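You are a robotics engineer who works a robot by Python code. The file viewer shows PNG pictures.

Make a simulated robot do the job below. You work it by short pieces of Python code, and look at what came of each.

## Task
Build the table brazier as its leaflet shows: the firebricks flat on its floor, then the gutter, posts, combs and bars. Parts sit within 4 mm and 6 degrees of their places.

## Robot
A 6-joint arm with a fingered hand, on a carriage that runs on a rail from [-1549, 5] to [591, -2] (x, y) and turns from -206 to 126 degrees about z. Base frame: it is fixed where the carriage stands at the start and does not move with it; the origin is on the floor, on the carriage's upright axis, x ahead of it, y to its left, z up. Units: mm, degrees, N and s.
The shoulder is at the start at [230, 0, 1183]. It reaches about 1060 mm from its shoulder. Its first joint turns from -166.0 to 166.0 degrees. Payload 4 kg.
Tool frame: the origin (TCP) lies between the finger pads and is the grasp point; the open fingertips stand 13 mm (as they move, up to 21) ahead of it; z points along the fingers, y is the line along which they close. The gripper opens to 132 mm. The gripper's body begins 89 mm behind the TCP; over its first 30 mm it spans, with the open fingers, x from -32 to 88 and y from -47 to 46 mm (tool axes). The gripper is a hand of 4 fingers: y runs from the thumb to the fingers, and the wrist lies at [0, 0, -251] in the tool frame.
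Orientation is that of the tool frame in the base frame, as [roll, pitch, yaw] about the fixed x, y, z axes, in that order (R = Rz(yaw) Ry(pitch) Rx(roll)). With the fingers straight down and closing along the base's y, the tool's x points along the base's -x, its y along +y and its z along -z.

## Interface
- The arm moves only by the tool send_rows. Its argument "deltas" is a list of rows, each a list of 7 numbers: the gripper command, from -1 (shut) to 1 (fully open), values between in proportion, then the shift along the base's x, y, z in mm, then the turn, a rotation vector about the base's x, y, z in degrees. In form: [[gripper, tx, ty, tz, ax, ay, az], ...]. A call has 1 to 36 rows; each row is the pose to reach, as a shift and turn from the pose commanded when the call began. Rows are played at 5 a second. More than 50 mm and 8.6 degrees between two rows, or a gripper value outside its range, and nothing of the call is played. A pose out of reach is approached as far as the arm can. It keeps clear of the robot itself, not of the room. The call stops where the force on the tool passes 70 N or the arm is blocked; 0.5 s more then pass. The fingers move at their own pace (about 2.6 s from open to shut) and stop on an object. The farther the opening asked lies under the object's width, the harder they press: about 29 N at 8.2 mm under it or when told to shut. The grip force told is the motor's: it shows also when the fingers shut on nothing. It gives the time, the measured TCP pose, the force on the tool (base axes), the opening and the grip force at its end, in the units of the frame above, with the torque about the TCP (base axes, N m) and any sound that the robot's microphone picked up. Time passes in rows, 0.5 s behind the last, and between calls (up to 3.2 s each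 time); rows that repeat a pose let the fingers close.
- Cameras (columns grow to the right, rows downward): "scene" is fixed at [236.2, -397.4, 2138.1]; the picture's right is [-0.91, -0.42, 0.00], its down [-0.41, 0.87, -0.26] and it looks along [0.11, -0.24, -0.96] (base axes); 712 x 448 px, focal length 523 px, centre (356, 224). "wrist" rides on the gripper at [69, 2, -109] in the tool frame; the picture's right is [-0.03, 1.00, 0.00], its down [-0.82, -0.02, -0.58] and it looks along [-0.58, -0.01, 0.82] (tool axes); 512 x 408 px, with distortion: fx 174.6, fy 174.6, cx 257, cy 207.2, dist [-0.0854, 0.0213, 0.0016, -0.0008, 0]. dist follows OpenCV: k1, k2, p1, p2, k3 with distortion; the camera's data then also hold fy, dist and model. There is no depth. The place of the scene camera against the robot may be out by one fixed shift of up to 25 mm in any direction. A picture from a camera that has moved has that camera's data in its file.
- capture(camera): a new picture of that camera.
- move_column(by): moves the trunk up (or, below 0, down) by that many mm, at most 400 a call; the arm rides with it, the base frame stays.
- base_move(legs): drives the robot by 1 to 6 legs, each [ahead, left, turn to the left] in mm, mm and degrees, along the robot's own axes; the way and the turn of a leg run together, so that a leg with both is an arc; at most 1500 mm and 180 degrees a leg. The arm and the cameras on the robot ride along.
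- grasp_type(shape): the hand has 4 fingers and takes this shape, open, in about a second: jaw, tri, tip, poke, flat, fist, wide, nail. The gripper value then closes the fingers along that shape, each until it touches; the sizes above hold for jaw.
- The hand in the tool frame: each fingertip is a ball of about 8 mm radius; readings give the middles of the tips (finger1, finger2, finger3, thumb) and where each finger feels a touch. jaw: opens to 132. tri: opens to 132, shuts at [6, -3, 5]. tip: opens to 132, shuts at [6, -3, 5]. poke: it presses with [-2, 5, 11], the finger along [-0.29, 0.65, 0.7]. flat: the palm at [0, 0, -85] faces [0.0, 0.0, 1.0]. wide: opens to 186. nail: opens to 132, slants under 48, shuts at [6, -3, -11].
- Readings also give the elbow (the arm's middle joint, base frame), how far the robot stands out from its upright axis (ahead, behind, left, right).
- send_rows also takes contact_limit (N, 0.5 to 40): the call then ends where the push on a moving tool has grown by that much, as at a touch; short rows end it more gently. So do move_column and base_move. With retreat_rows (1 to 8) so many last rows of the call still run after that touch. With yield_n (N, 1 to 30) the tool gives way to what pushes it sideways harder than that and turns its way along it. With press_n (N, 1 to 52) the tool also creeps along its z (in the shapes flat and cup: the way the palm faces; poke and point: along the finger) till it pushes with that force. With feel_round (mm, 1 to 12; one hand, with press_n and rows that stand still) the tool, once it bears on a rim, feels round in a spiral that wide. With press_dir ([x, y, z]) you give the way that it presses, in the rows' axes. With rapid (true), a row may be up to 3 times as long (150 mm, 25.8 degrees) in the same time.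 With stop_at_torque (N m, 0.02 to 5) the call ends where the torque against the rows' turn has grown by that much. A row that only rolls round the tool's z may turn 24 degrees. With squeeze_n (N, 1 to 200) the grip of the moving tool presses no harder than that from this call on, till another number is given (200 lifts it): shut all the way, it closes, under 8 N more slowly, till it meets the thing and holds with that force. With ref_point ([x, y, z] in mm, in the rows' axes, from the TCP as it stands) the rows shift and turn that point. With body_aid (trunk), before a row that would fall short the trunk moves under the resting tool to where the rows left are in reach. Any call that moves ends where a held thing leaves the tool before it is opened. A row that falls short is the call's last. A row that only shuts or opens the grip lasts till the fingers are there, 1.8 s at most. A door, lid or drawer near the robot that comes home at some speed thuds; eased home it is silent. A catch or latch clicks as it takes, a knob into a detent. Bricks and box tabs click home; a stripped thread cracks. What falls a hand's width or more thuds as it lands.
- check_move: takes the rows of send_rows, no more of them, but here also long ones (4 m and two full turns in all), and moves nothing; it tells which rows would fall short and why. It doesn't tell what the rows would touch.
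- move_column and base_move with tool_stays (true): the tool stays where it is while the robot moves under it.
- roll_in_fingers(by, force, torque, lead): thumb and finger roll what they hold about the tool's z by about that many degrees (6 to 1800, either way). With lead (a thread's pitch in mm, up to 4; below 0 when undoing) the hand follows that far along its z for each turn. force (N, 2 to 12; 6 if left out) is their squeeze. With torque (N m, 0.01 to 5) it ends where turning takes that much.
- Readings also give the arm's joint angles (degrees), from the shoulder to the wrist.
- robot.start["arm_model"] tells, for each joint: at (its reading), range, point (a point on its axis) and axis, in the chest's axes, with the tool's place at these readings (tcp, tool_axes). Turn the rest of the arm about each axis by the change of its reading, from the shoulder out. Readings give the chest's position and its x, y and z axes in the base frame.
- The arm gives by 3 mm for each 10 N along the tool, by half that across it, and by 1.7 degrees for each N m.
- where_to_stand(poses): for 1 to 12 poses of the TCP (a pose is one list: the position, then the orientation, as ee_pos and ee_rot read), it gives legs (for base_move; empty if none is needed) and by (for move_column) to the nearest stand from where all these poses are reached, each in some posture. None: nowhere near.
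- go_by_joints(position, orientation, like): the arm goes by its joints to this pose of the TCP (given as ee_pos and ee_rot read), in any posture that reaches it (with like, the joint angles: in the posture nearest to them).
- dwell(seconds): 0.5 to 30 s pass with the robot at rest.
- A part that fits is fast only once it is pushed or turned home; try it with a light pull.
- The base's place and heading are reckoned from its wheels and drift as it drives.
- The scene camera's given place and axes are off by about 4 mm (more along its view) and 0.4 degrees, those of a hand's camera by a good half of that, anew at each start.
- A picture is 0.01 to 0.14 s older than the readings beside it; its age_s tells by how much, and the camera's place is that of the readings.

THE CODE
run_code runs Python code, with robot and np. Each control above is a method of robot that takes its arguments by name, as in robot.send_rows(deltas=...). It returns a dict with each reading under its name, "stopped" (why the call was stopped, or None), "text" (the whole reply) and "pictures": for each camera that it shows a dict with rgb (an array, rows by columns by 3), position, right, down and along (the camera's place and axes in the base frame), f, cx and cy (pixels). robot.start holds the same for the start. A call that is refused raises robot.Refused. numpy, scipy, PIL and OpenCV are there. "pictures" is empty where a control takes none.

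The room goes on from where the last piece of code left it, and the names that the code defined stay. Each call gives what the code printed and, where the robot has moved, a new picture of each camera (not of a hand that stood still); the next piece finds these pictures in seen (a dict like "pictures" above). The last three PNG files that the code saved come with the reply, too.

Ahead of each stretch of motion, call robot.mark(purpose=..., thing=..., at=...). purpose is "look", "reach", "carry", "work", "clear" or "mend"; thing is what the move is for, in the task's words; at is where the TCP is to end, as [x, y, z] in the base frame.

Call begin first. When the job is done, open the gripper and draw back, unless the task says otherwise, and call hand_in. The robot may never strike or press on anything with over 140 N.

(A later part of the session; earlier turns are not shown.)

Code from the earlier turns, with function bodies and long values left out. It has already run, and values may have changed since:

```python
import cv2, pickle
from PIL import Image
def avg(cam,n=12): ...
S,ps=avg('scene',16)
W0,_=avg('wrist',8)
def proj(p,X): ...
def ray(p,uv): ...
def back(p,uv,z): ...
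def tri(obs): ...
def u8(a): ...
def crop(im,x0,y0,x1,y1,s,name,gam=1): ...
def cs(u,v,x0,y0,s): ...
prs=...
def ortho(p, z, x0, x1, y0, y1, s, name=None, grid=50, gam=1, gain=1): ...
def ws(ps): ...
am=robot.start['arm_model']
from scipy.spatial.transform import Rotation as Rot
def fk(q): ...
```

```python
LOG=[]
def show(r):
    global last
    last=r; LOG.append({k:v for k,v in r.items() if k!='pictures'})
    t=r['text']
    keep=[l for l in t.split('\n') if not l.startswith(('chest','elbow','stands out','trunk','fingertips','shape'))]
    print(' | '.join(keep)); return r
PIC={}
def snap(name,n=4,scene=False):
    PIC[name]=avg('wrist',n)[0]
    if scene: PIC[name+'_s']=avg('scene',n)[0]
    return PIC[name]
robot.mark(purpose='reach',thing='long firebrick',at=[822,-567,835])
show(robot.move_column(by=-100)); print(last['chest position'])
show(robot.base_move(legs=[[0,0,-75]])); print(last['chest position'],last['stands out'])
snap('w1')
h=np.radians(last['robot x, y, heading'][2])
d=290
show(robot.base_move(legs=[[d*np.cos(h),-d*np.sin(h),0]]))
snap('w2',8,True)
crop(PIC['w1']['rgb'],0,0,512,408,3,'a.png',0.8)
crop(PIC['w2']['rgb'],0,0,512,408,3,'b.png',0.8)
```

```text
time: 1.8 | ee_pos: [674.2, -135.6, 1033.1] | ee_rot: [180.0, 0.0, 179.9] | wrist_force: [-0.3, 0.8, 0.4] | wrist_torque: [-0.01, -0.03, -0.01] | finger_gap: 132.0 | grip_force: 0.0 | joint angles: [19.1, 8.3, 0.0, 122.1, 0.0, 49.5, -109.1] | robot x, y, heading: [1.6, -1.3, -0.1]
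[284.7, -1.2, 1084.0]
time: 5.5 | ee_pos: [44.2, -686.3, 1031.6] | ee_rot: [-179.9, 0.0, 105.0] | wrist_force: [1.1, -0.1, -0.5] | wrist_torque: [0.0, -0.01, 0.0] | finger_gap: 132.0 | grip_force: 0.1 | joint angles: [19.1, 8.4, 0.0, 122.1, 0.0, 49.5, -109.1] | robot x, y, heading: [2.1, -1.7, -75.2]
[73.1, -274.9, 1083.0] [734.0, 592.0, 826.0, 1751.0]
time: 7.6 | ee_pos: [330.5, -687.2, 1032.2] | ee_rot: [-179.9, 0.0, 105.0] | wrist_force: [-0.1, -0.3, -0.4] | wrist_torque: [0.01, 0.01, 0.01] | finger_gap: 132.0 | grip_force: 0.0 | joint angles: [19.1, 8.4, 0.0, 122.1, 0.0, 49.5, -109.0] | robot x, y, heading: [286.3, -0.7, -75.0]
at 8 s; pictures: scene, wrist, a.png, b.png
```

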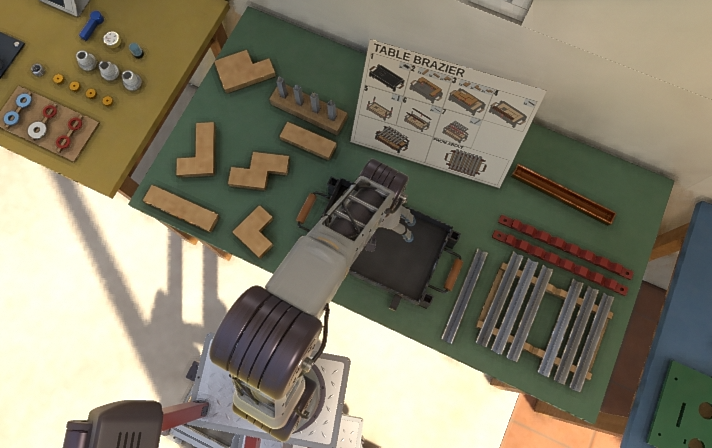

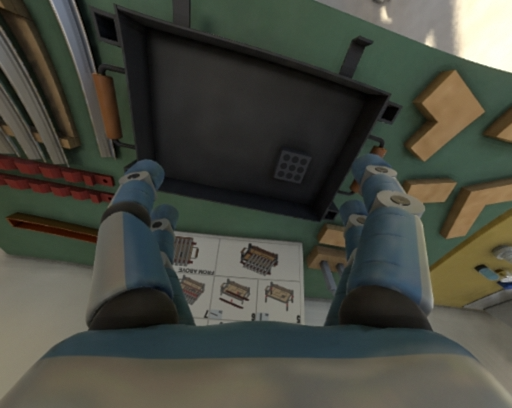

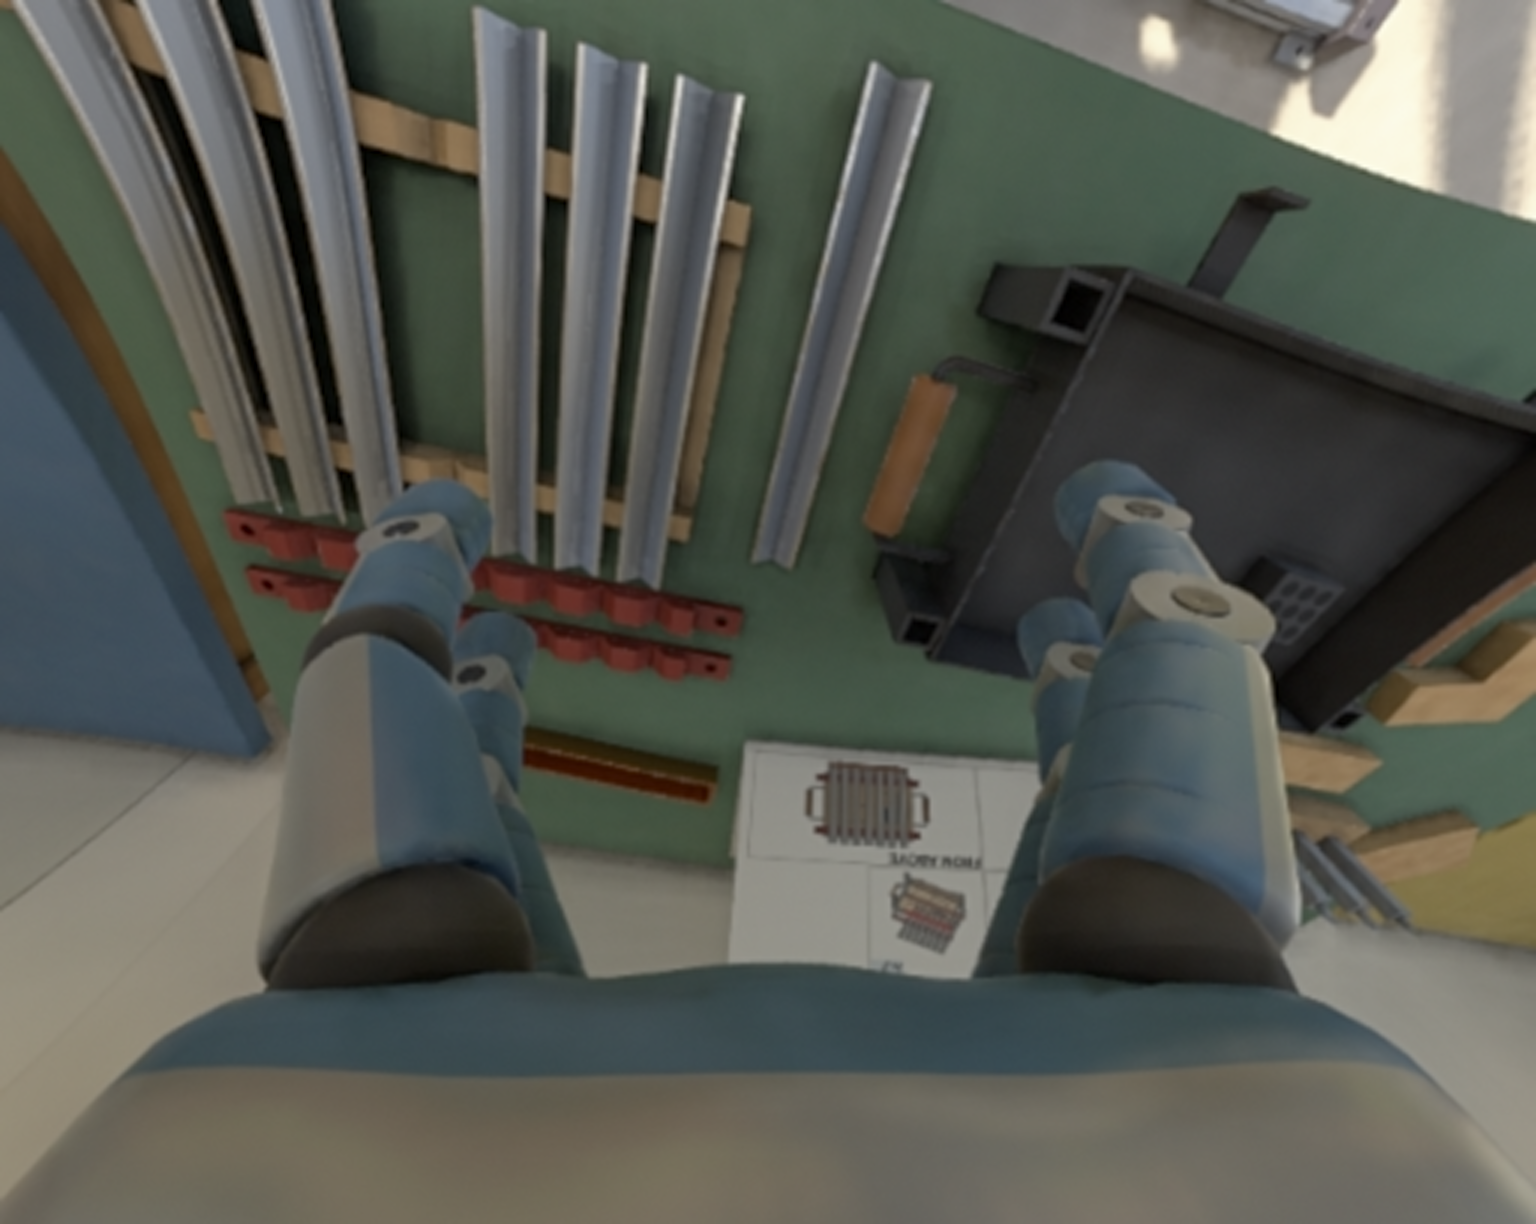

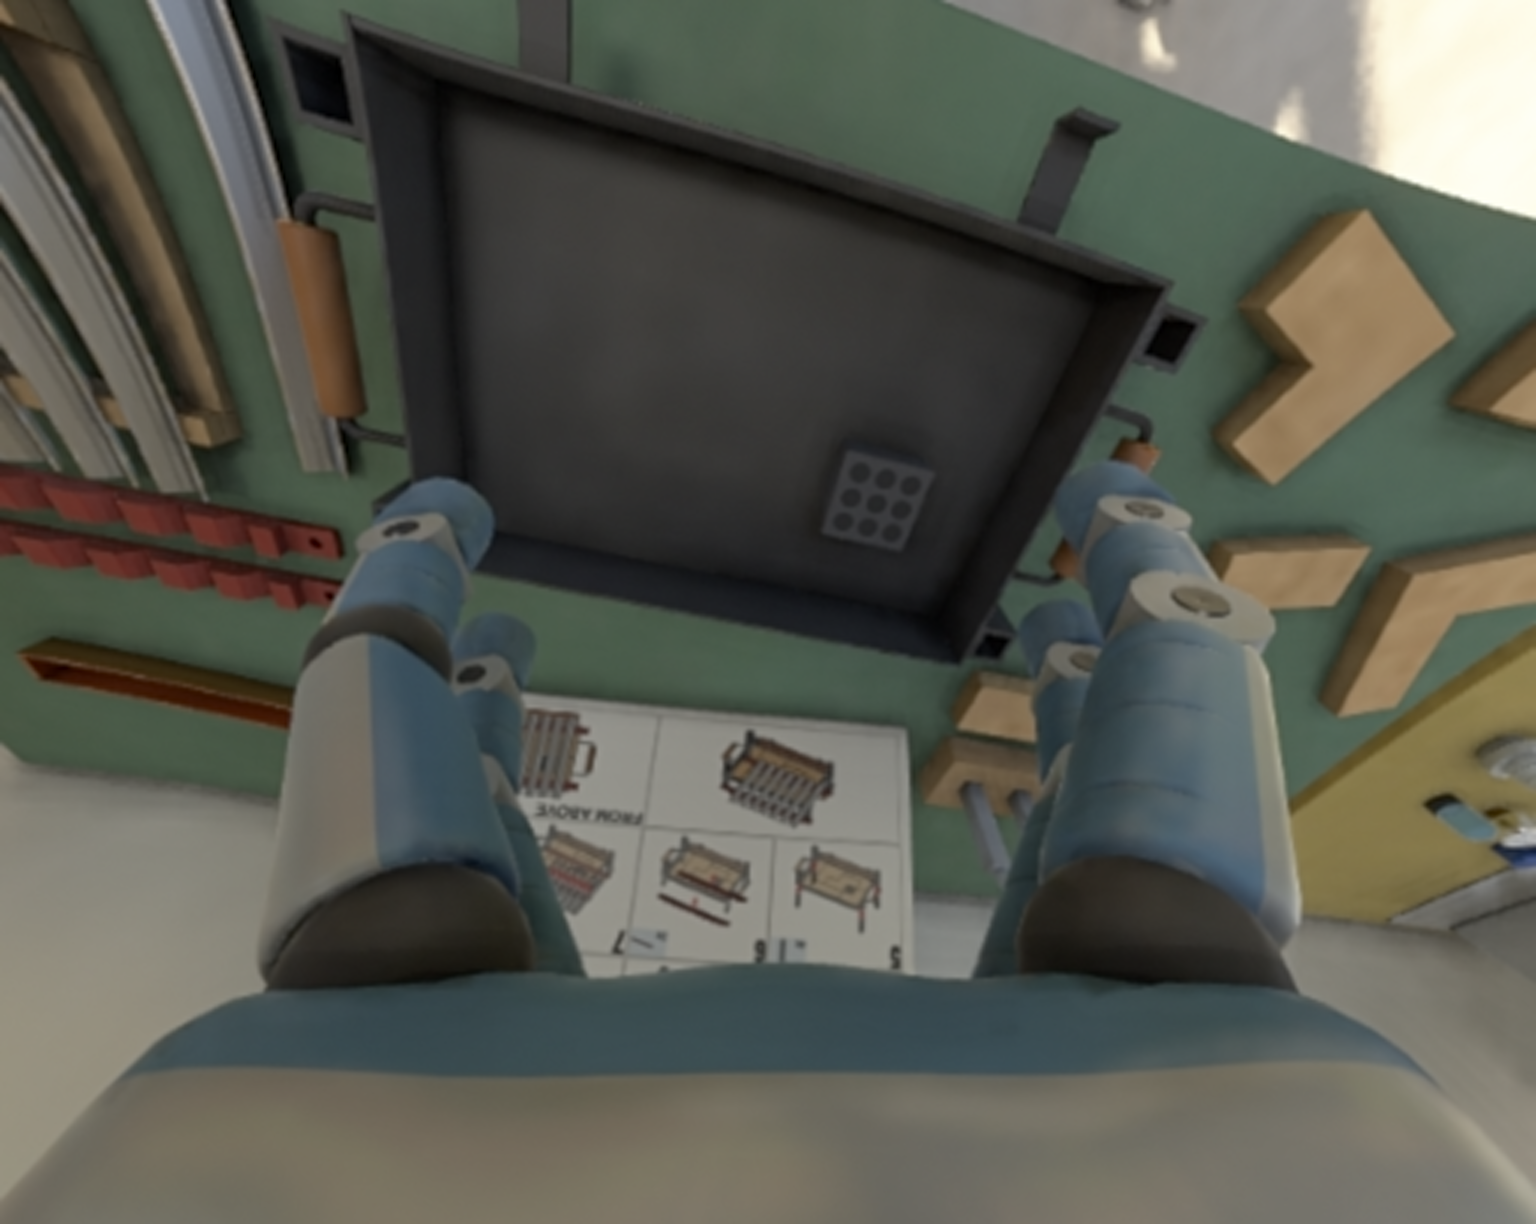

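```python
h=np.radians(last['robot x, y, heading'][2])
d=220
show(robot.base_move(legs=[[d*np.cos(h),-d*np.sin(h),0]])); print(last['chest position'])
snap('w3',8,True)
crop(PIC['w3']['rgb'],0,0,512,408,3,'a.png',0.8)
def rots(c):
    out=set()
    for i in range(4):
        c=[(b,-a) for a,b in c]; m0=min(a for a,b in c); m1=min(b for a,b in c)
        out.add(tuple(sorted((a-m0,b-m1) for a,b in c)))
    return out
shapes={'P':[(0,0),(1,0),(0,1),(1,1),(2,1)],'L':[(1,0),(1,1),(1,2),(0,2)],'S':[(1,0),(2,0),(0,1),(1,1)]}
reg={(2,1),(3,1),(4,1)}|{(c,r) for c in range(5) for r in (2,3)}
def solve(reg,names,acc):
    if not names: print(acc); return
    for s in rots(shapes[names[0]]):
        for c in range(6):
            for r in range(4):
                t={(a+c,b+r) for a,b in s}
                if t<=reg: solve(reg-t,names[1:],acc+[(names[0],sorted(t))])
solve(reg,['P','L','S'],[])
```

```text
time: 9.4 | ee_pos: [550.8, -689.2, 1032.5] | ee_rot: [-179.9, 0.0, 105.0] | wrist_force: [-0.7, -0.2, -0.2] | wrist_torque: [0.0, 0.03, -0.05] | finger_gap: 132.0 | grip_force: 0.1 | joint angles: [19.1, 8.4, 0.0, 122.1, 0.0, 49.5, -109.0] | robot x, y, heading: [506.2, -3.0, -74.9]
[580.3, -276.2, 1083.0]
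[('P', [(3, 2), (3, 3), (4, 1), (4, 2), (4, 3)]), ('L', [(0, 2), (0, 3), (1, 3), (2, 3)]), ('S', [(1, 2), (2, 1), (2, 2), (3, 1)])]
at 9 s; pictures: scene, wrist, a.png
```

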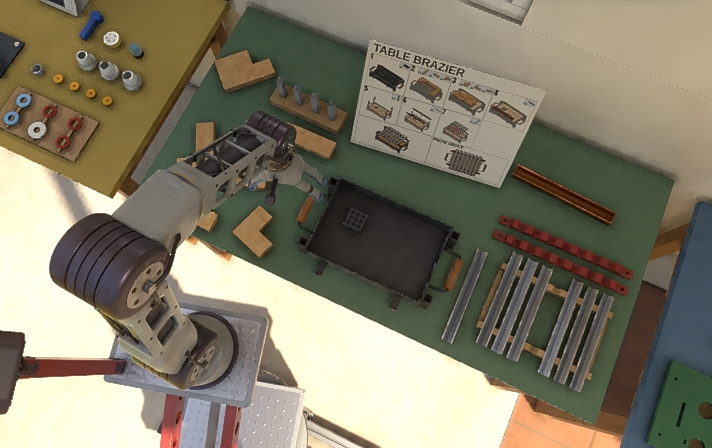

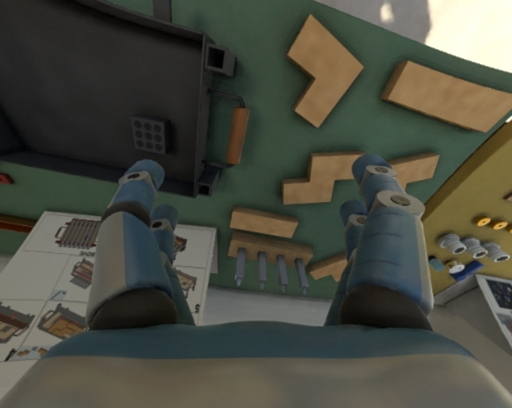

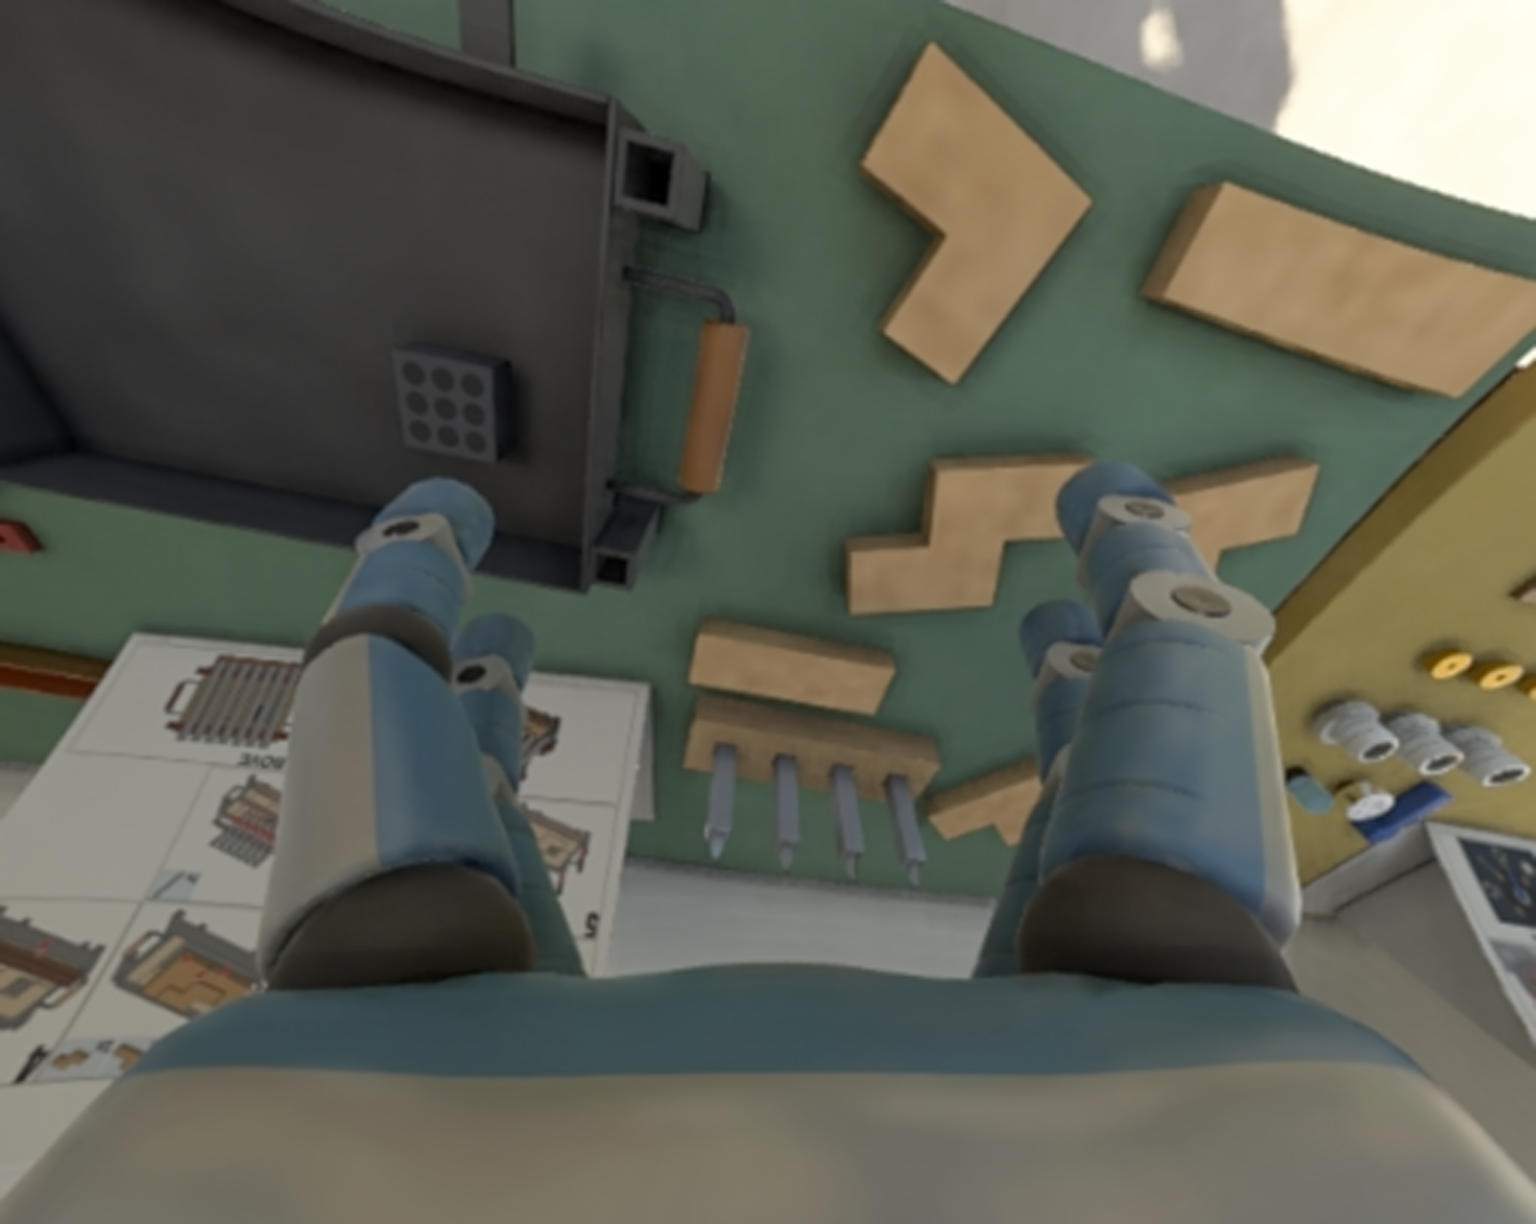

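```python
np.set_printoptions(precision=1,suppress=True,linewidth=160)
c3=lambda u,v: cs(u,v,0,0,3)
F={
'rimFR':dict(w1=(1130,267),w2=(345,12)),
'rimFL':dict(w2=(1172,282),w3=(614,96)),
'rimBL':dict(w2=(962,665),w3=(587,592),w1=(1315,735)),
'sockFR':dict(w1=(1078,305),w2=(318,80)),
'sockFL':dict(w2=(1168,338),w3=(647,172)),
'sockBL':dict(w1=(1347,716),w2=(992,643),w3=(613,569)),
'vent':dict(w1=(1300,605),w2=(877,503),w3=(446,408)),
'floorFL':dict(w2=(1103,285),w3=(612,128)),
'V0':dict(w2=(1367,209),w3=(933,41)),
'V1':dict(w2=(1455,334),w3=(1093,203)),
'V2':dict(w2=(1273,486),w3=(954,384)),
'V3':dict(w2=(1312,364),w3=(945,235)),
'leafBL':dict(w2=(906,729),w3=(650,684)),
'leafBR':dict(w1=(746,742),w3=(134,633)),
'combhole':dict(w1=(721,621),w2=(316,543)),
'hookL':dict(w1=(1310,203),w2=(1120,124)),
}
for k,o in F.items():
    print(k,tri([(PIC[n],c3(*uv)) for n,uv in o.items()]))
```

```text
rimFR (array([ 164.8, -583. ,  902.1]), [array([-0.1,  0.1]), array([-0. , -0.1])])
rimFL (array([ 470.9, -583.7,  904. ]), [array([-0.1,  0.2]), array([-0. , -0.3])])
rimBL (array([ 472.3, -788.2,  902.3]), [array([-0.1, -0.3]), array([ 0.1, -0.1]), array([0.1, 0.4])])
sockFR (array([ 151.5, -601. ,  902. ]), [array([-0.1,  0.2]), array([-0.1, -0.3])])
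sockFL (array([ 483.7, -601.8,  901.6]), [array([-0.2,  0.3]), array([ 0. , -0.4])])
sockBL (array([ 484.6, -770.2,  900. ]), [array([-0.3,  1. ]), array([ 0.1, -0.2]), array([ 0.2, -1.2])])
vent (array([ 394. , -709.1,  882.5]), [array([-1.3,  1.9]), array([ 0.8, -1. ]), array([-0.3, -1.7])])
floorFL (array([ 461.9, -588.5,  870.9]), [array([-0. ,  0.1]), array([-0. , -0.1])])
V0 (array([ 579. , -527.2,  846.6]), [array([-0.7,  0.8]), array([ 0.3, -1. ])])
V1 (array([ 671.5, -557.2,  845.9]), [array([-1. ,  0.9]), array([ 0.5, -1. ])])
V2 (array([ 640. , -649.4,  847.8]), [array([-0.1,  0.1]), array([ 0. , -0.1])])
V3 (array([ 609.7, -587.2,  846.2]), [array([-0.7,  0.9]), array([ 0.4, -1.1])])
leafBL (array([ 505.2, -917.3,  829. ]), [array([ 0. , -0.2]), array([-0. ,  0.2])])
leafBR (array([  87.9, -964.9,  827.9]), [array([-0. ,  0.2]), array([ 0.1, -0.2])])
combhole (array([  43.4, -841.9,  829.7]), [array([-0.1,  0.4]), array([ 0.1, -0.5])])
hookL (array([ 686.8, -368. ,  321.1]), [array([ 0.3, -0.3]), array([-0.2,  0.4])])
at 9 s; pictures: none, as the robot has not moved
```

```python
from scipy.optimize import least_squares
from scipy.ndimage import map_coordinates, gaussian_filter1d
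PIC['w0']=W0; PIC['S']=S
def Rz2(t): t=np.radians(t); return np.array([[np.cos(t),-np.sin(t)],[np.sin(t),np.cos(t)]])
def camR(p):
    R=np.stack([p['right'],p['down'],p['along']],1); U,_,Vt=np.linalg.svd(R); return U@Vt
def adj(p,dc=None,dw=None):
    # dc: correction in the camera's own axes (mm, deg); dw: shift and turn in the base frame
    R=camR(p); t=np.array(p['position'],float)
    if dc is not None:
        t=t+R@np.asarray(dc[:3]); R=R@Rot.from_rotvec(np.radians(dc[3:6])).as_matrix()
    if dw is not None:
        t=t+np.asarray(dw[:3]); R=Rot.from_rotvec(np.radians(dw[3:6])).as_matrix()@R
    q=dict(p); q['position']=t; q['right'],q['down'],q['along']=R.T; return q
# outlines in cells, (a,b) = along base x, y when the brick lies in its place
OUT={'I4':[(0,0),(1,0),(1,4),(0,4)],'I3':[(0,0),(3,0),(3,1),(0,1)],'V':[(0,0),(2,0),(2,1),(1,1),(1,2),(0,2)],
 'P':[(1,0),(2,0),(2,3),(0,3),(0,1),(1,1)],'L':[(0,0),(1,0),(1,1),(3,1),(3,2),(0,2)],'S':[(1,0),(3,0),(3,1),(2,1),(2,2),(0,2),(0,1),(1,1)]}
ORG={'I4':(5,0),'I3':(2,0),'V':(0,0),'P':(3,1),'L':(0,2),'S':(1,1)}
def centroid(P):
    P=np.array(P,float);Q=np.roll(P,-1,0);c=P[:,0]*Q[:,1]-Q[:,0]*P[:,1]; return ((P+Q)*c[:,None]).sum(0)/(3*c.sum())
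def outline(n,c,g):
    P=np.array(OUT[n],float); P=(P-centroid(P))*c
    out=[]
    for i in range(len(P)):
        a=P[i]-P[i-1]; b=P[(i+1)%len(P)]-P[i]; a/=np.linalg.norm(a); b/=np.linalg.norm(b)
        out.append(P[i]+g*(np.array([-a[1],a[0]])+np.array([-b[1],b[0]])))
    return np.array(out)*[-1,1]
def poly3(P2,x,y,th,z):
    Q=P2@Rz2(th).T+[x,y]; return np.c_[Q,np.full(len(Q),z)]
def segs(P): return [(P[i],P[(i+1)%len(P)]) for i in range(len(P))]
def rect(a,b): return np.array([[-a,-b],[a,-b],[a,b],[-a,b]],float)
def handmask_open():
    m=np.zeros((408,512),np.uint8)
    for pl in ([(0,1180),(120,1050),(255,980),(250,880),(295,640),(350,520),(410,470),(470,470),(505,520),(480,600),(545,620),(540,800),(595,955),(965,955),(1025,790),(1010,610),(1065,585),(1045,490),(1110,450),(1180,480),(1285,610),(1310,970),(1420,1045),(1536,1170),(1536,1224),(0,1224)],):
        cv2.fillPoly(m,[np.int32(np.array(pl)/3)],1)
    return m
HM=handmask_open()
def measure(p,A,B,mask=None,rng=2.5,step=3,thr=2.0,pol=0):
    L=np.linalg.norm(proj(p,A)-proj(p,B)); n=int(min(max(L/step,2),40))
    e=min(0.3,2.5/max(L,1e-3)); ts=np.linspace(e,1-e,n); X=A+(B-A)*ts[:,None]
    d=X-p['position']; zz=d@p['along']; vis=(zz>5)&(np.linalg.norm(d,axis=1)/np.maximum(zz,1e-3)<2.5)
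    uv=proj(p,X); t=proj(p,X+(B-A)*1e-3)-uv; t/=np.linalg.norm(t,axis=1,keepdims=True); nn=np.c_[-t[:,1],t[:,0]]
    h,w=p['rgb'].shape[:2]; ok=vis&(uv[:,0]>4)&(uv[:,0]<w-5)&(uv[:,1]>4)&(uv[:,1]<h-5)
    if mask is not None: ok&=mask[np.clip(uv[:,1].astype(int),0,h-1),np.clip(uv[:,0].astype(int),0,w-1)]==0
    if not ok.any(): return []
    ts,uv,t,nn=ts[ok],uv[ok],t[ok],nn[ok]
    s=np.arange(-rng-1,rng+1.01,0.1); k=np.array([-1.5,-0.75,0,0.75,1.5])
    G=uv[:,None,None,:]+nn[:,None,None,:]*s[None,:,None,None]+t[:,None,None,:]*k[None,None,:,None]
    if 'g' not in p: p['g']=np.sqrt(np.asarray(p['rgb'],np.float32)/255)*255
    pr=np.stack([map_coordinates(p['rgb'][...,c],[G[...,1],G[...,0]],order=1).mean(-1) for c in range(3)],-1)
    dg=gaussian_filter1d(pr,5,axis=1,order=1)*10; gm=np.linalg.norm(dg,axis=-1)
    if pol: gm=gm*(np.sign(dg.sum(-1))==pol)
    out=[]
    for i in range(len(ts)):
        g=gm[i]; pk=[j for j in range(10,len(s)-10) if g[j]>=g[j-1] and g[j]>g[j+1] and g[j]>thr]
        if not pk: continue
        j=max(pk,key=lambda j:np.sqrt(g[j])*np.exp(-(s[j]/rng)**2*1.0))
        out.append((ts[i],uv[i]+nn[i]*s[j],nn[i]))
    return out
def efit(x0,model,cams,prior=None,rngs=(4,2.5,1.5,1.2),masks={},wts={},verbose=True,thr=2.0):
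    # x0: dict of start values; model(v)-> list of (A,B,views or None); cams(v)-> dict; prior: name->(mean,sd)
    keys=list(x0); sz=[np.size(x0[k]) for k in keys]; x=np.concatenate([np.atleast_1d(np.array(x0[k],float)) for k in keys])
    def un(x):
        v={};i=0
        for k,s in zip(keys,sz): v[k]=x[i] if np.ndim(x0[k])==0 else x[i:i+s]; i+=s
        return v
    for rng in rngs:
        v=un(x); M=model(v); C=cams(v); obs={}
        for n,p in C.items():
            o=[]
            for i,sg in enumerate(M):
                if len(sg)>2 and sg[2] is not None and n not in sg[2]: continue
                o+=[(i,)+m for m in measure(p,sg[0],sg[1],masks.get(n),rng,thr=thr)]
            if o: obs[n]=[np.array(a) for a in zip(*o)]
        def res(x,split=False):
            v=un(x); M=model(v); C=cams(v); A=np.array([m[0] for m in M]);B=np.array([m[1] for m in M]); r={}
            for n,(i,t,uv,nn) in obs.items():
                e=((proj(C[n],A[i]+(B[i]-A[i])*t[:,None])-uv)*nn).sum(1)
                r[n]=e if split else np.sign(e)*np.sqrt(np.log1p((e/0.4)**2))*wts.get(n,0.5)
            if split: return r
            rr=list(r.values())
            for k,(m,sd) in (prior or {}).items(): rr.append(np.atleast_1d((v[k]-np.array(m))/np.array(sd)))
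            return np.concatenate(rr)
        x=least_squares(res,x,x_scale=1.0,diff_step=None,max_nfev=25).x
    v=un(x)
    if verbose:
        print({n:(len(e),round(float(np.median(np.abs(e))),2)) for n,e in res(x,True).items()})
        for k in keys: print(' ',k,np.round(v[k],2).tolist())
    return v
def overlay(p,M,name,box=None,s=3,gam=0.7,view=None,pts=()):
    h,w=p['rgb'].shape[:2]; x0,y0,x1,y1=box or (0,0,w,h)
    im=cv2.resize(np.asarray(p['rgb'],np.float32)[y0:y1,x0:x1],None,fx=s,fy=s,interpolation=cv2.INTER_CUBIC)
    im=u8(255*(np.clip(im,0,255)/255)**gam).copy()
    for sg in M:
        if view and len(sg)>2 and sg[2] is not None and view not in sg[2]: continue
        X=sg[0]+(sg[1]-sg[0])*np.linspace(0,1,30)[:,None]; d=X-p['position']; zz=d@p['along']
        X=X[(zz>5)&(np.linalg.norm(d,axis=1)/np.maximum(zz,1e-3)<2.5)]
        if len(X)<2: continue
        uv=(proj(p,X)-[x0,y0]+0.5)*s-0.5
        cv2.polylines(im,[np.int32(np.round(uv*16))],False,(0,255,255),1,cv2.LINE_AA,4)
    for X in pts:
        uv=(proj(p,X)-[x0,y0]+0.5)*s-0.5; cv2.drawMarker(im,tuple(int(a) for a in np.round(uv)),(255,0,255),cv2.MARKER_CROSS,12,1)
    if name: Image.fromarray(im).save(name)
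    return im
# start values of the bricks from the plan view
b2=lambda u,v: np.array([1000-u/2+3,-1150+v/2+12])
cor={'I4':[(160,1120),(160,1215),(557,1213),(557,1116)],'I3':[(643,494),(938,494),(938,590),(643,590)],
 'V':[(668,1165),(727,981),(818,1008),(790,1102),(885,1136),(855,1226)],
 'P':[(372,188),(446,258),(240,465),(104,335),(232,194),(305,258)],
 'L':[(207,934),(252,1016),(420,922),(280,665),(198,712),(290,885)],
 'S':[(558,731),(743,671),(776,762),(678,795),(705,885),(523,947),(493,856),(585,822)]}
BP={}
for n,c in cor.items():
    T=np.array([b2(*q) for q in c]); O=outline(n,49.5,0.5); best=None
    for rev in (1,-1):
        for k in range(len(T)):
            U=np.roll(T[::rev],k,0); a=O-O.mean(0); b=U-U.mean(0)
            th=np.degrees(np.arctan2((a[:,0]*b[:,1]-a[:,1]*b[:,0]).sum(),(a*b).sum())); e=np.abs(a@Rz2(th).T-b).max()
            t=U.mean(0)-O.mean(0)@Rz2(th).T
            if best is None or e<best[0]-1e-6: best=(e,np.r_[t,th])
    BP[n]=best[1]; print(n,best)
```

```text
I4 (np.float64(0.9254536816207519), array([ 823.8, -555. ,  -89.6]))
I3 (np.float64(0.25), array([ 607.8, -867. ,    0. ]))
V (np.float64(1.2565296237358528), array([ 617.9, -581.3,   72.3]))
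P (np.float64(2.401458571673075), array([ 870.3, -980.2,  -43.5]))
L (np.float64(1.5745991573555358), array([ 853.1, -712.6,  118.9]))
S (np.float64(1.8137342586499017), array([ 686.7, -733.7,   17.7]))
at 9 s; pictures: none, as the robot has not moved
```

```python
def tray_model(v,views=None,floorviews=None):
    M=[]; x,y,th=v['T']; a,b=v['ab']; zr=v['zr']
    M+=[s+(views,) for s in segs(poly3(rect(a,b),x,y,th,zr))]
    for sx in(-1,1):
        for sy in(-1,1):
            c=np.array([sx*v['sk'][0],sy*v['sk'][1]])
            M+=[s+(views,) for s in segs(poly3(rect(v['sk'][2],v['sk'][2])+c,x,y,th,v['zs']))]
    return M
def model(v):
    M=[]
    for n in OUT:
        vw=['S','w3','w0']+(['w2'] if n in('V','S','L') else [])
        M+=[s+(vw,) for s in segs(poly3(outline(n,v['c'],v['g']),*v[n],v['zb']))]
    M+=tray_model(v,['S','w1','w2','w3'])
    x,y,th=v['T']
    M+=[s+(['S','w2','w3','w1'],) for s in segs(poly3(rect(v['vent'][2],v['vent'][2])+v['vent'][:2],x,y,th,v['zv']))]
    return M
def cams(v):
    C={'S':adj(S,None,v['dS'])}
    for n in('w0','w1','w2'): C[n]=adj(PIC[n],v['dc'],np.r_[v['d'+n][:3],0,0,v['d'+n][3]])
    C['w3']=adj(PIC['w3'],v['dc'])
    return C
x0=dict(c=49.7,g=0.5,zb=846.5,T=[318,-685.7,0],ab=[153.5,102.5],zr=902.,zs=902.,sk=[166,84.5,7.5],vent=[74,-25,23.5],zv=880.,dS=[3,12,8,0,0,0],dc=np.zeros(6),dw0=np.zeros(4),dw1=np.zeros(4),dw2=np.zeros(4),**BP)
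pri=dict(dc=(0,[2.5]*3+[.35]*3),dS=(0,[15]*3+[.5]*3),dw0=(0,[3,3,.7,.3]),dw1=(0,[3,3,.7,.3]),dw2=(0,[2,2,.7,.2]))
MK={n:HM for n in('w0','w1','w2','w3')}
V1=efit(x0,model,cams,pri,rngs=(3,2.5,1.5,1.2),masks=MK)
C=cams(V1);M=model(V1)
overlay(C['w2'],M,'a.png',(60,0,512,260),4,view='w2',gam=0.6);overlay(C['w3'],M,'b.png',(60,0,512,290),4,view='w3',gam=0.6);_=overlay(C['S'],M,'c.png',(130,40,480,320),4,view='S')
```

```text
{'S': (502, 0.17), 'w0': (195, 0.1), 'w1': (155, 0.19), 'w2': (395, 0.1), 'w3': (507, 0.1)}
  c 49.78
  g 1.15
  zb 844.9
  T [318.44, -689.19, -0.04]
  ab [152.62, 103.81]
  zr 900.37
  zs 900.72
  sk [165.79, 84.76, 8.27]
  vent [74.79, -24.93, 23.55]
  zv 879.98
  dS [14.38, -0.47, 11.79, 0.4, 0.41, -0.11]
  dc [-0.05, 1.19, 1.24, -0.06, -0.04, 0.06]
  dw0 [0.94, 1.91, -0.54, 0.01]
  dw1 [0.74, -1.14, -0.52, 0.08]
  dw2 [-0.13, -0.76, -1.66, -0.03]
  I4 [825.51, -560.19, -89.51]
  I3 [608.48, -870.79, 0.12]
  V [620.45, -585.6, 71.99]
  P [870.31, -983.23, -43.41]
  L [854.54, -716.21, 118.56]
  S [688.47, -738.01, 17.57]
at 9 s; pictures: a.png, b.png, c.png
```

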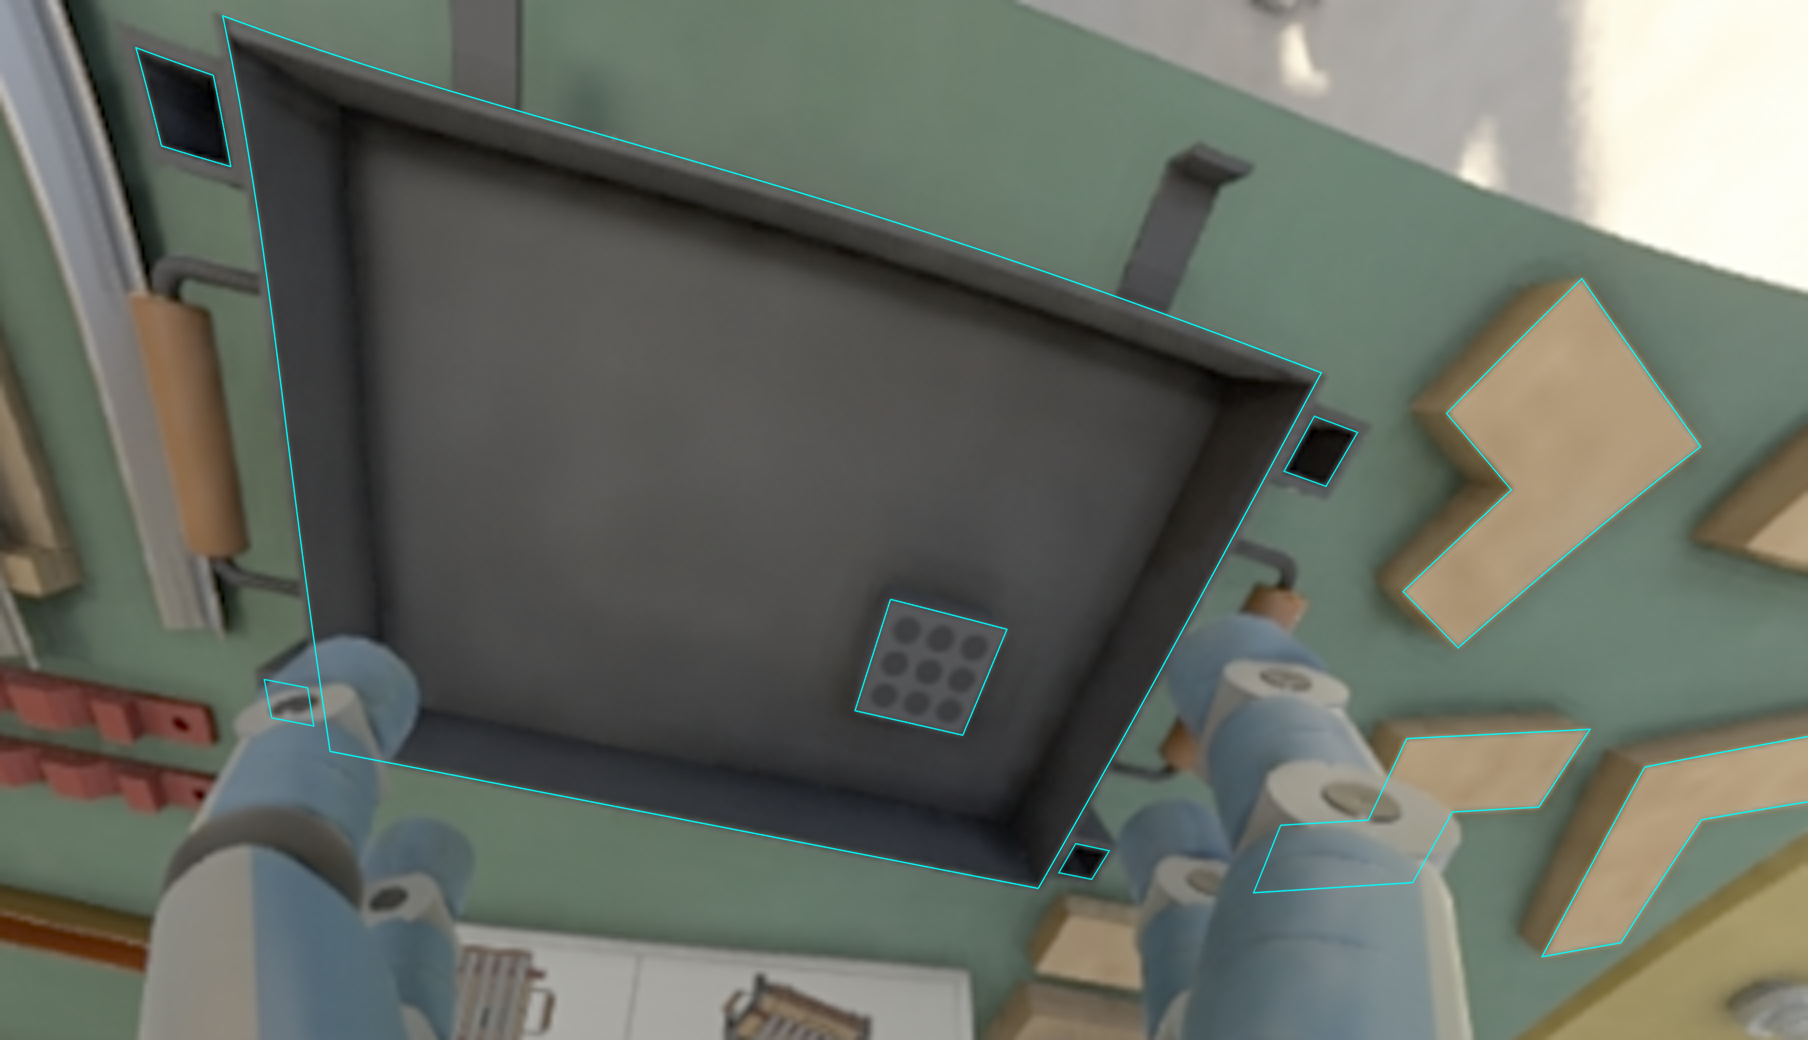

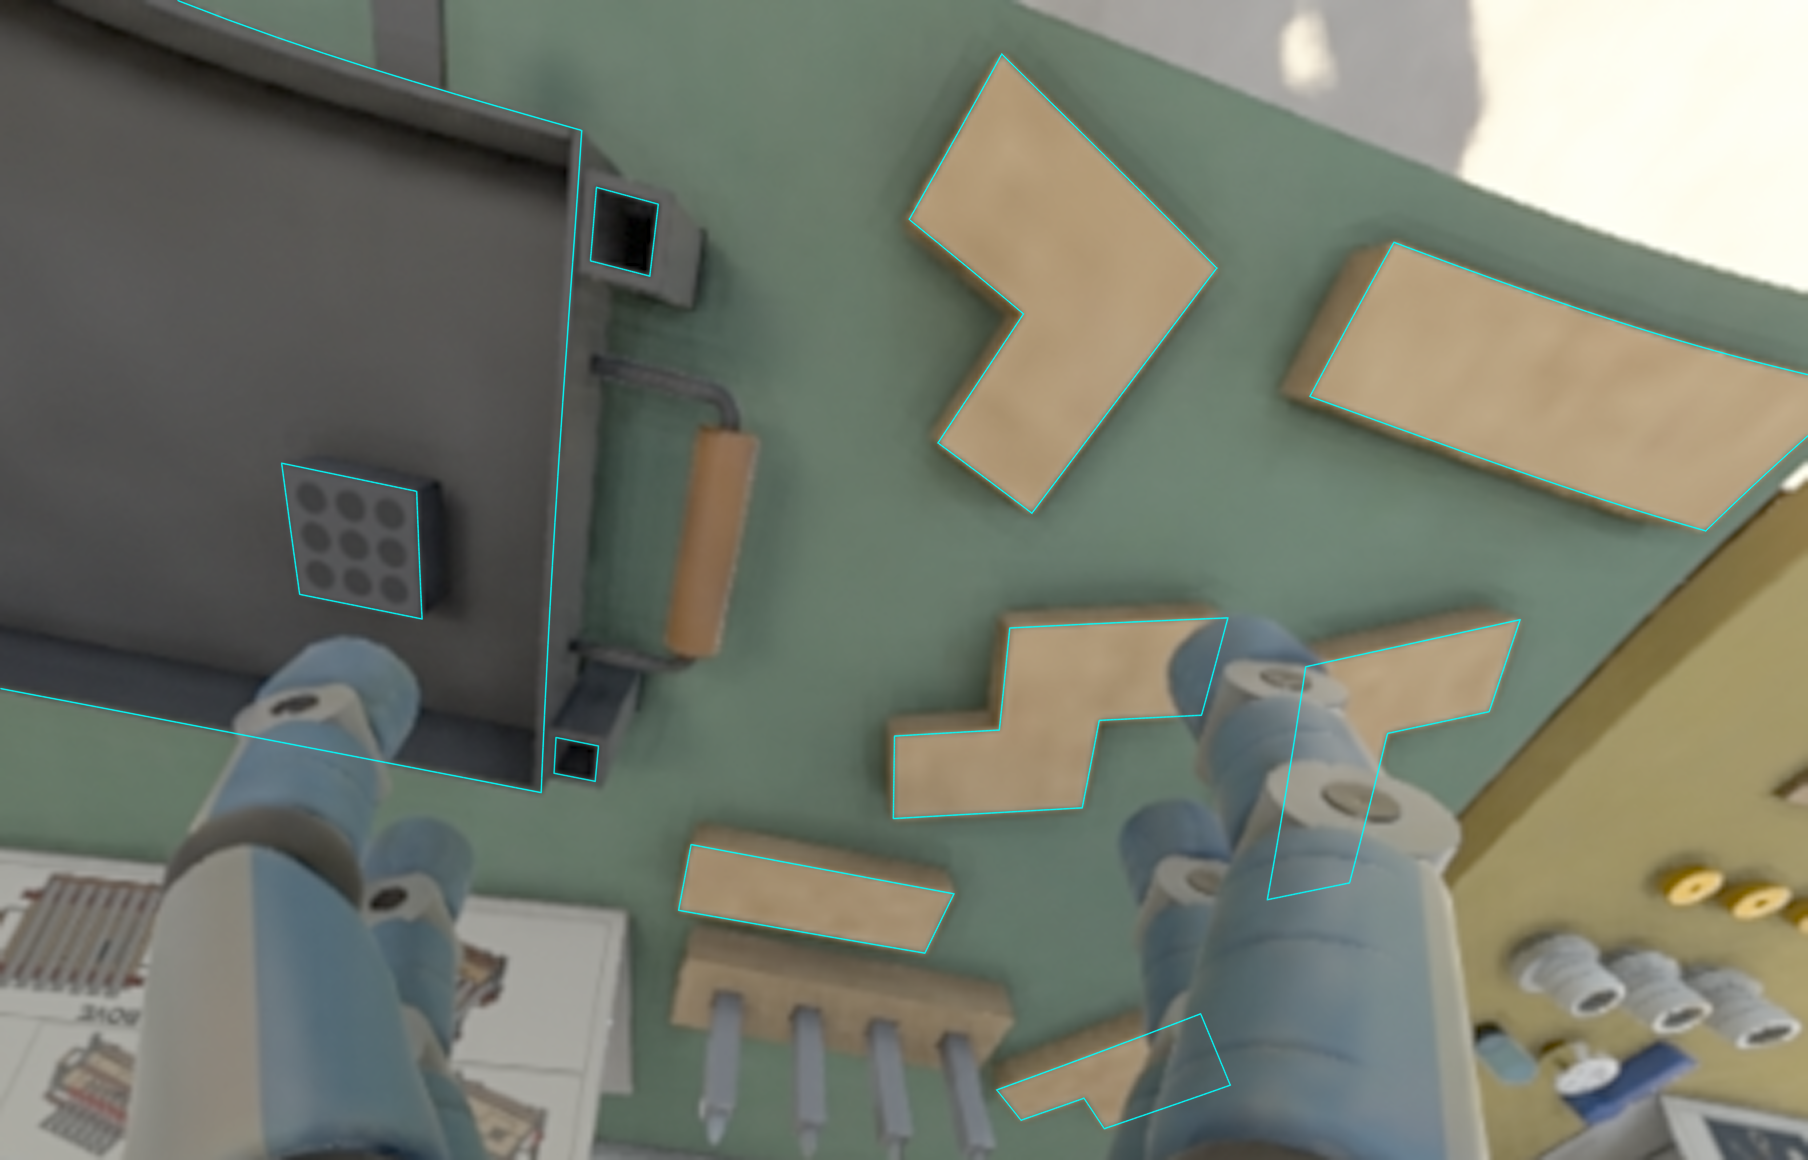

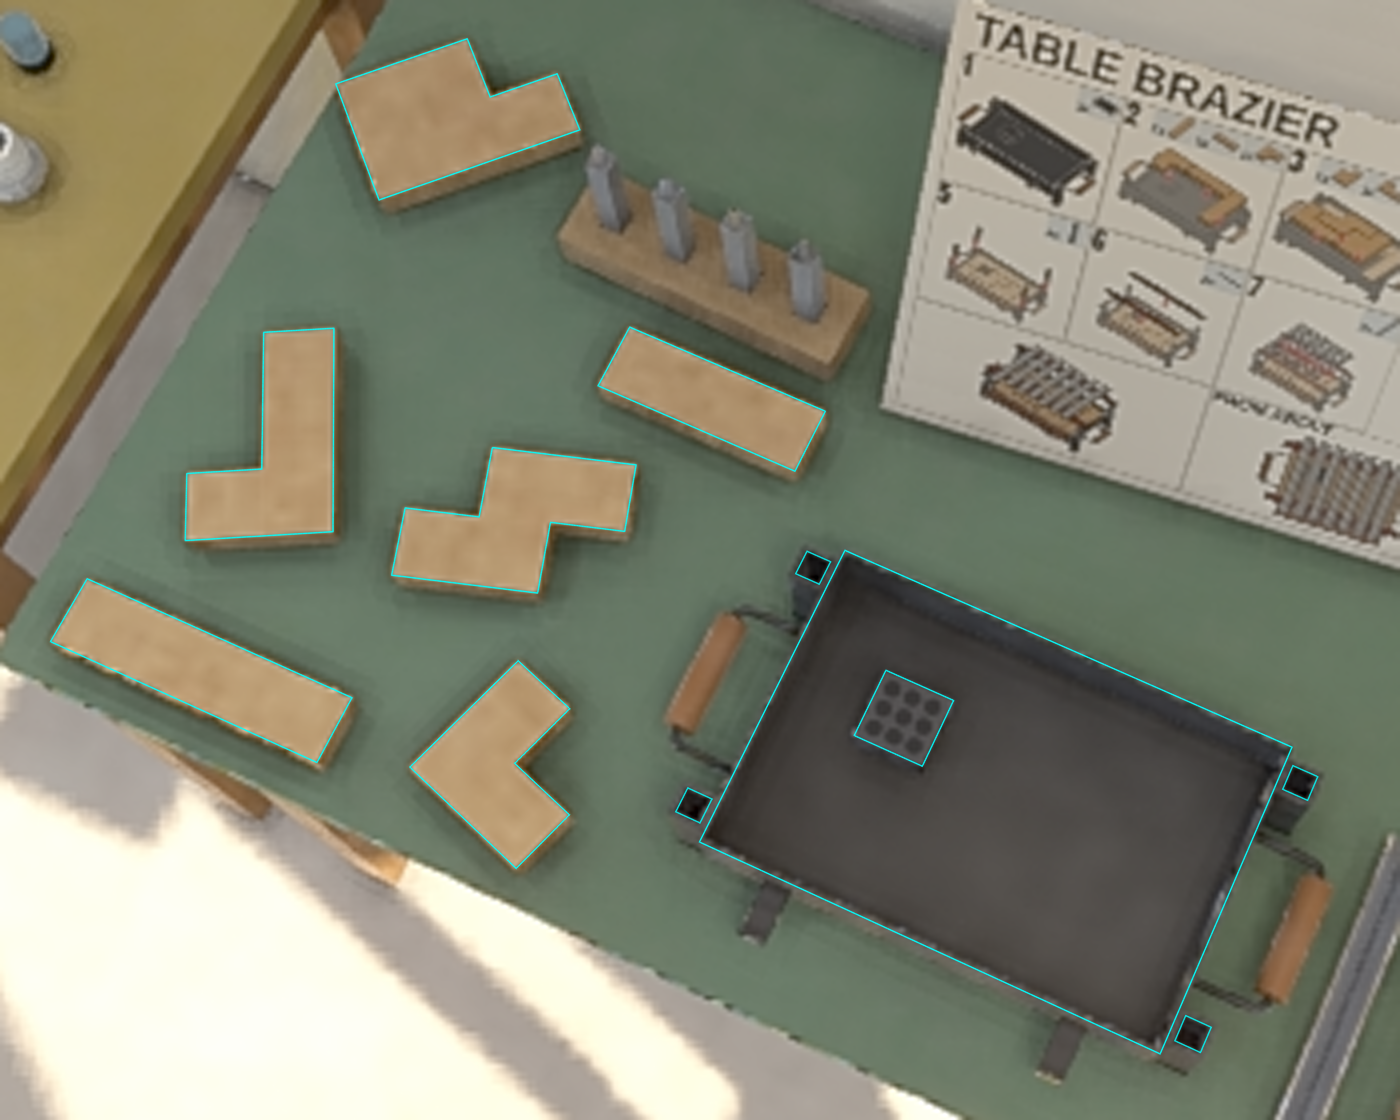

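```python
def vis_bottom(P,zb,cam,inside=False):
    # lower edges of the side faces that the camera sees
    out=[]; area=np.sum(P[:,0]*np.roll(P[:,1],-1)-np.roll(P[:,0],-1)*P[:,1])
    for A,B in segs(P):
        t=(B-A)[:2]; n=np.array([t[1],-t[0]])*np.sign(area)/np.linalg.norm(t)
        if inside: n=-n
        if n@(cam-A)[:2]>60: out.append((np.r_[A[:2],zb],np.r_[B[:2],zb]))
    return out
def model2(v):
    v=dict(v,c=50.0); M=model(v)
    for n,vw in (('V','w2'),('I4','w3'),('I3','w3'),('V','w0'),('L','w0'),('S','w3')):
        P=poly3(outline(n,50,v['g']),*v[n],v['zb']); P0=poly3(outline(n,50,1),*V1[n],845)
        for i,(A,B) in enumerate(segs(P)):
            A0,B0=segs(P0)[i]; t=(B0-A0)[:2]; nn=-np.array([t[1],-t[0]])/np.linalg.norm(t)
            if nn@(PIC[vw]['position']-A0)[:2]>100: M.append((np.r_[A[:2],v['zt']],np.r_[B[:2],v['zt']],[vw]))
    x,y,th=v['T']
    Pv=poly3(rect(v['vent'][2],v['vent'][2])+v['vent'][:2],x,y,th,v['zf'])
    M+=[segs(Pv)[1]+(['w3'],),segs(Pv)[3]+(['w1'],)]
    return M
x0=dict(V1,zt=825.,zf=860.); x0.pop('c')
V2=efit(x0,model2,cams,pri,rngs=(2.5,1.5,1.2),masks=MK)
C=cams(V2);M=model2(V2)
M+=segs(poly3(rect(151,101),*V2['T'],V2['zf']))
overlay(C['w2'],M,'a.png',(60,0,512,260),4,view='w2',gam=0.5)
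crop(S['rgb'],0,330,140,448,8,'b.png',0.8)
crop(PIC['w3_s']['rgb'],230,130,350,230,10,'c.png',0.7)
```

```text
{'S': (503, 0.18), 'w0': (231, 0.1), 'w1': (155, 0.13), 'w2': (428, 0.1), 'w3': (575, 0.1)}
  g 1.21
  zb 844.0
  T [318.27, -689.59, -0.05]
  ab [152.99, 104.06]
  zr 899.71
  zs 900.05
  sk [166.19, 84.98, 8.29]
  vent [74.96, -24.99, 23.61]
  zv 879.24
  dS [13.54, 0.16, 14.09, 0.39, 0.39, -0.11]
  dc [0.27, 1.41, 1.47, -0.07, -0.04, 0.07]
  dw0 [0.87, 2.4, -0.53, 0.05]
  dw1 [-0.49, -1.07, -0.57, 0.07]
  dw2 [-0.68, -0.74, -1.69, -0.03]
  I4 [826.71, -560.29, -89.52]
  I3 [609.04, -871.74, 0.06]
  V [621.09, -585.76, 71.99]
  P [871.68, -984.56, -43.4]
  L [855.87, -716.83, 118.6]
  S [689.27, -738.62, 17.49]
  zt 824.86
  zf 849.1
at 9 s; pictures: a.png, b.png, c.png
```

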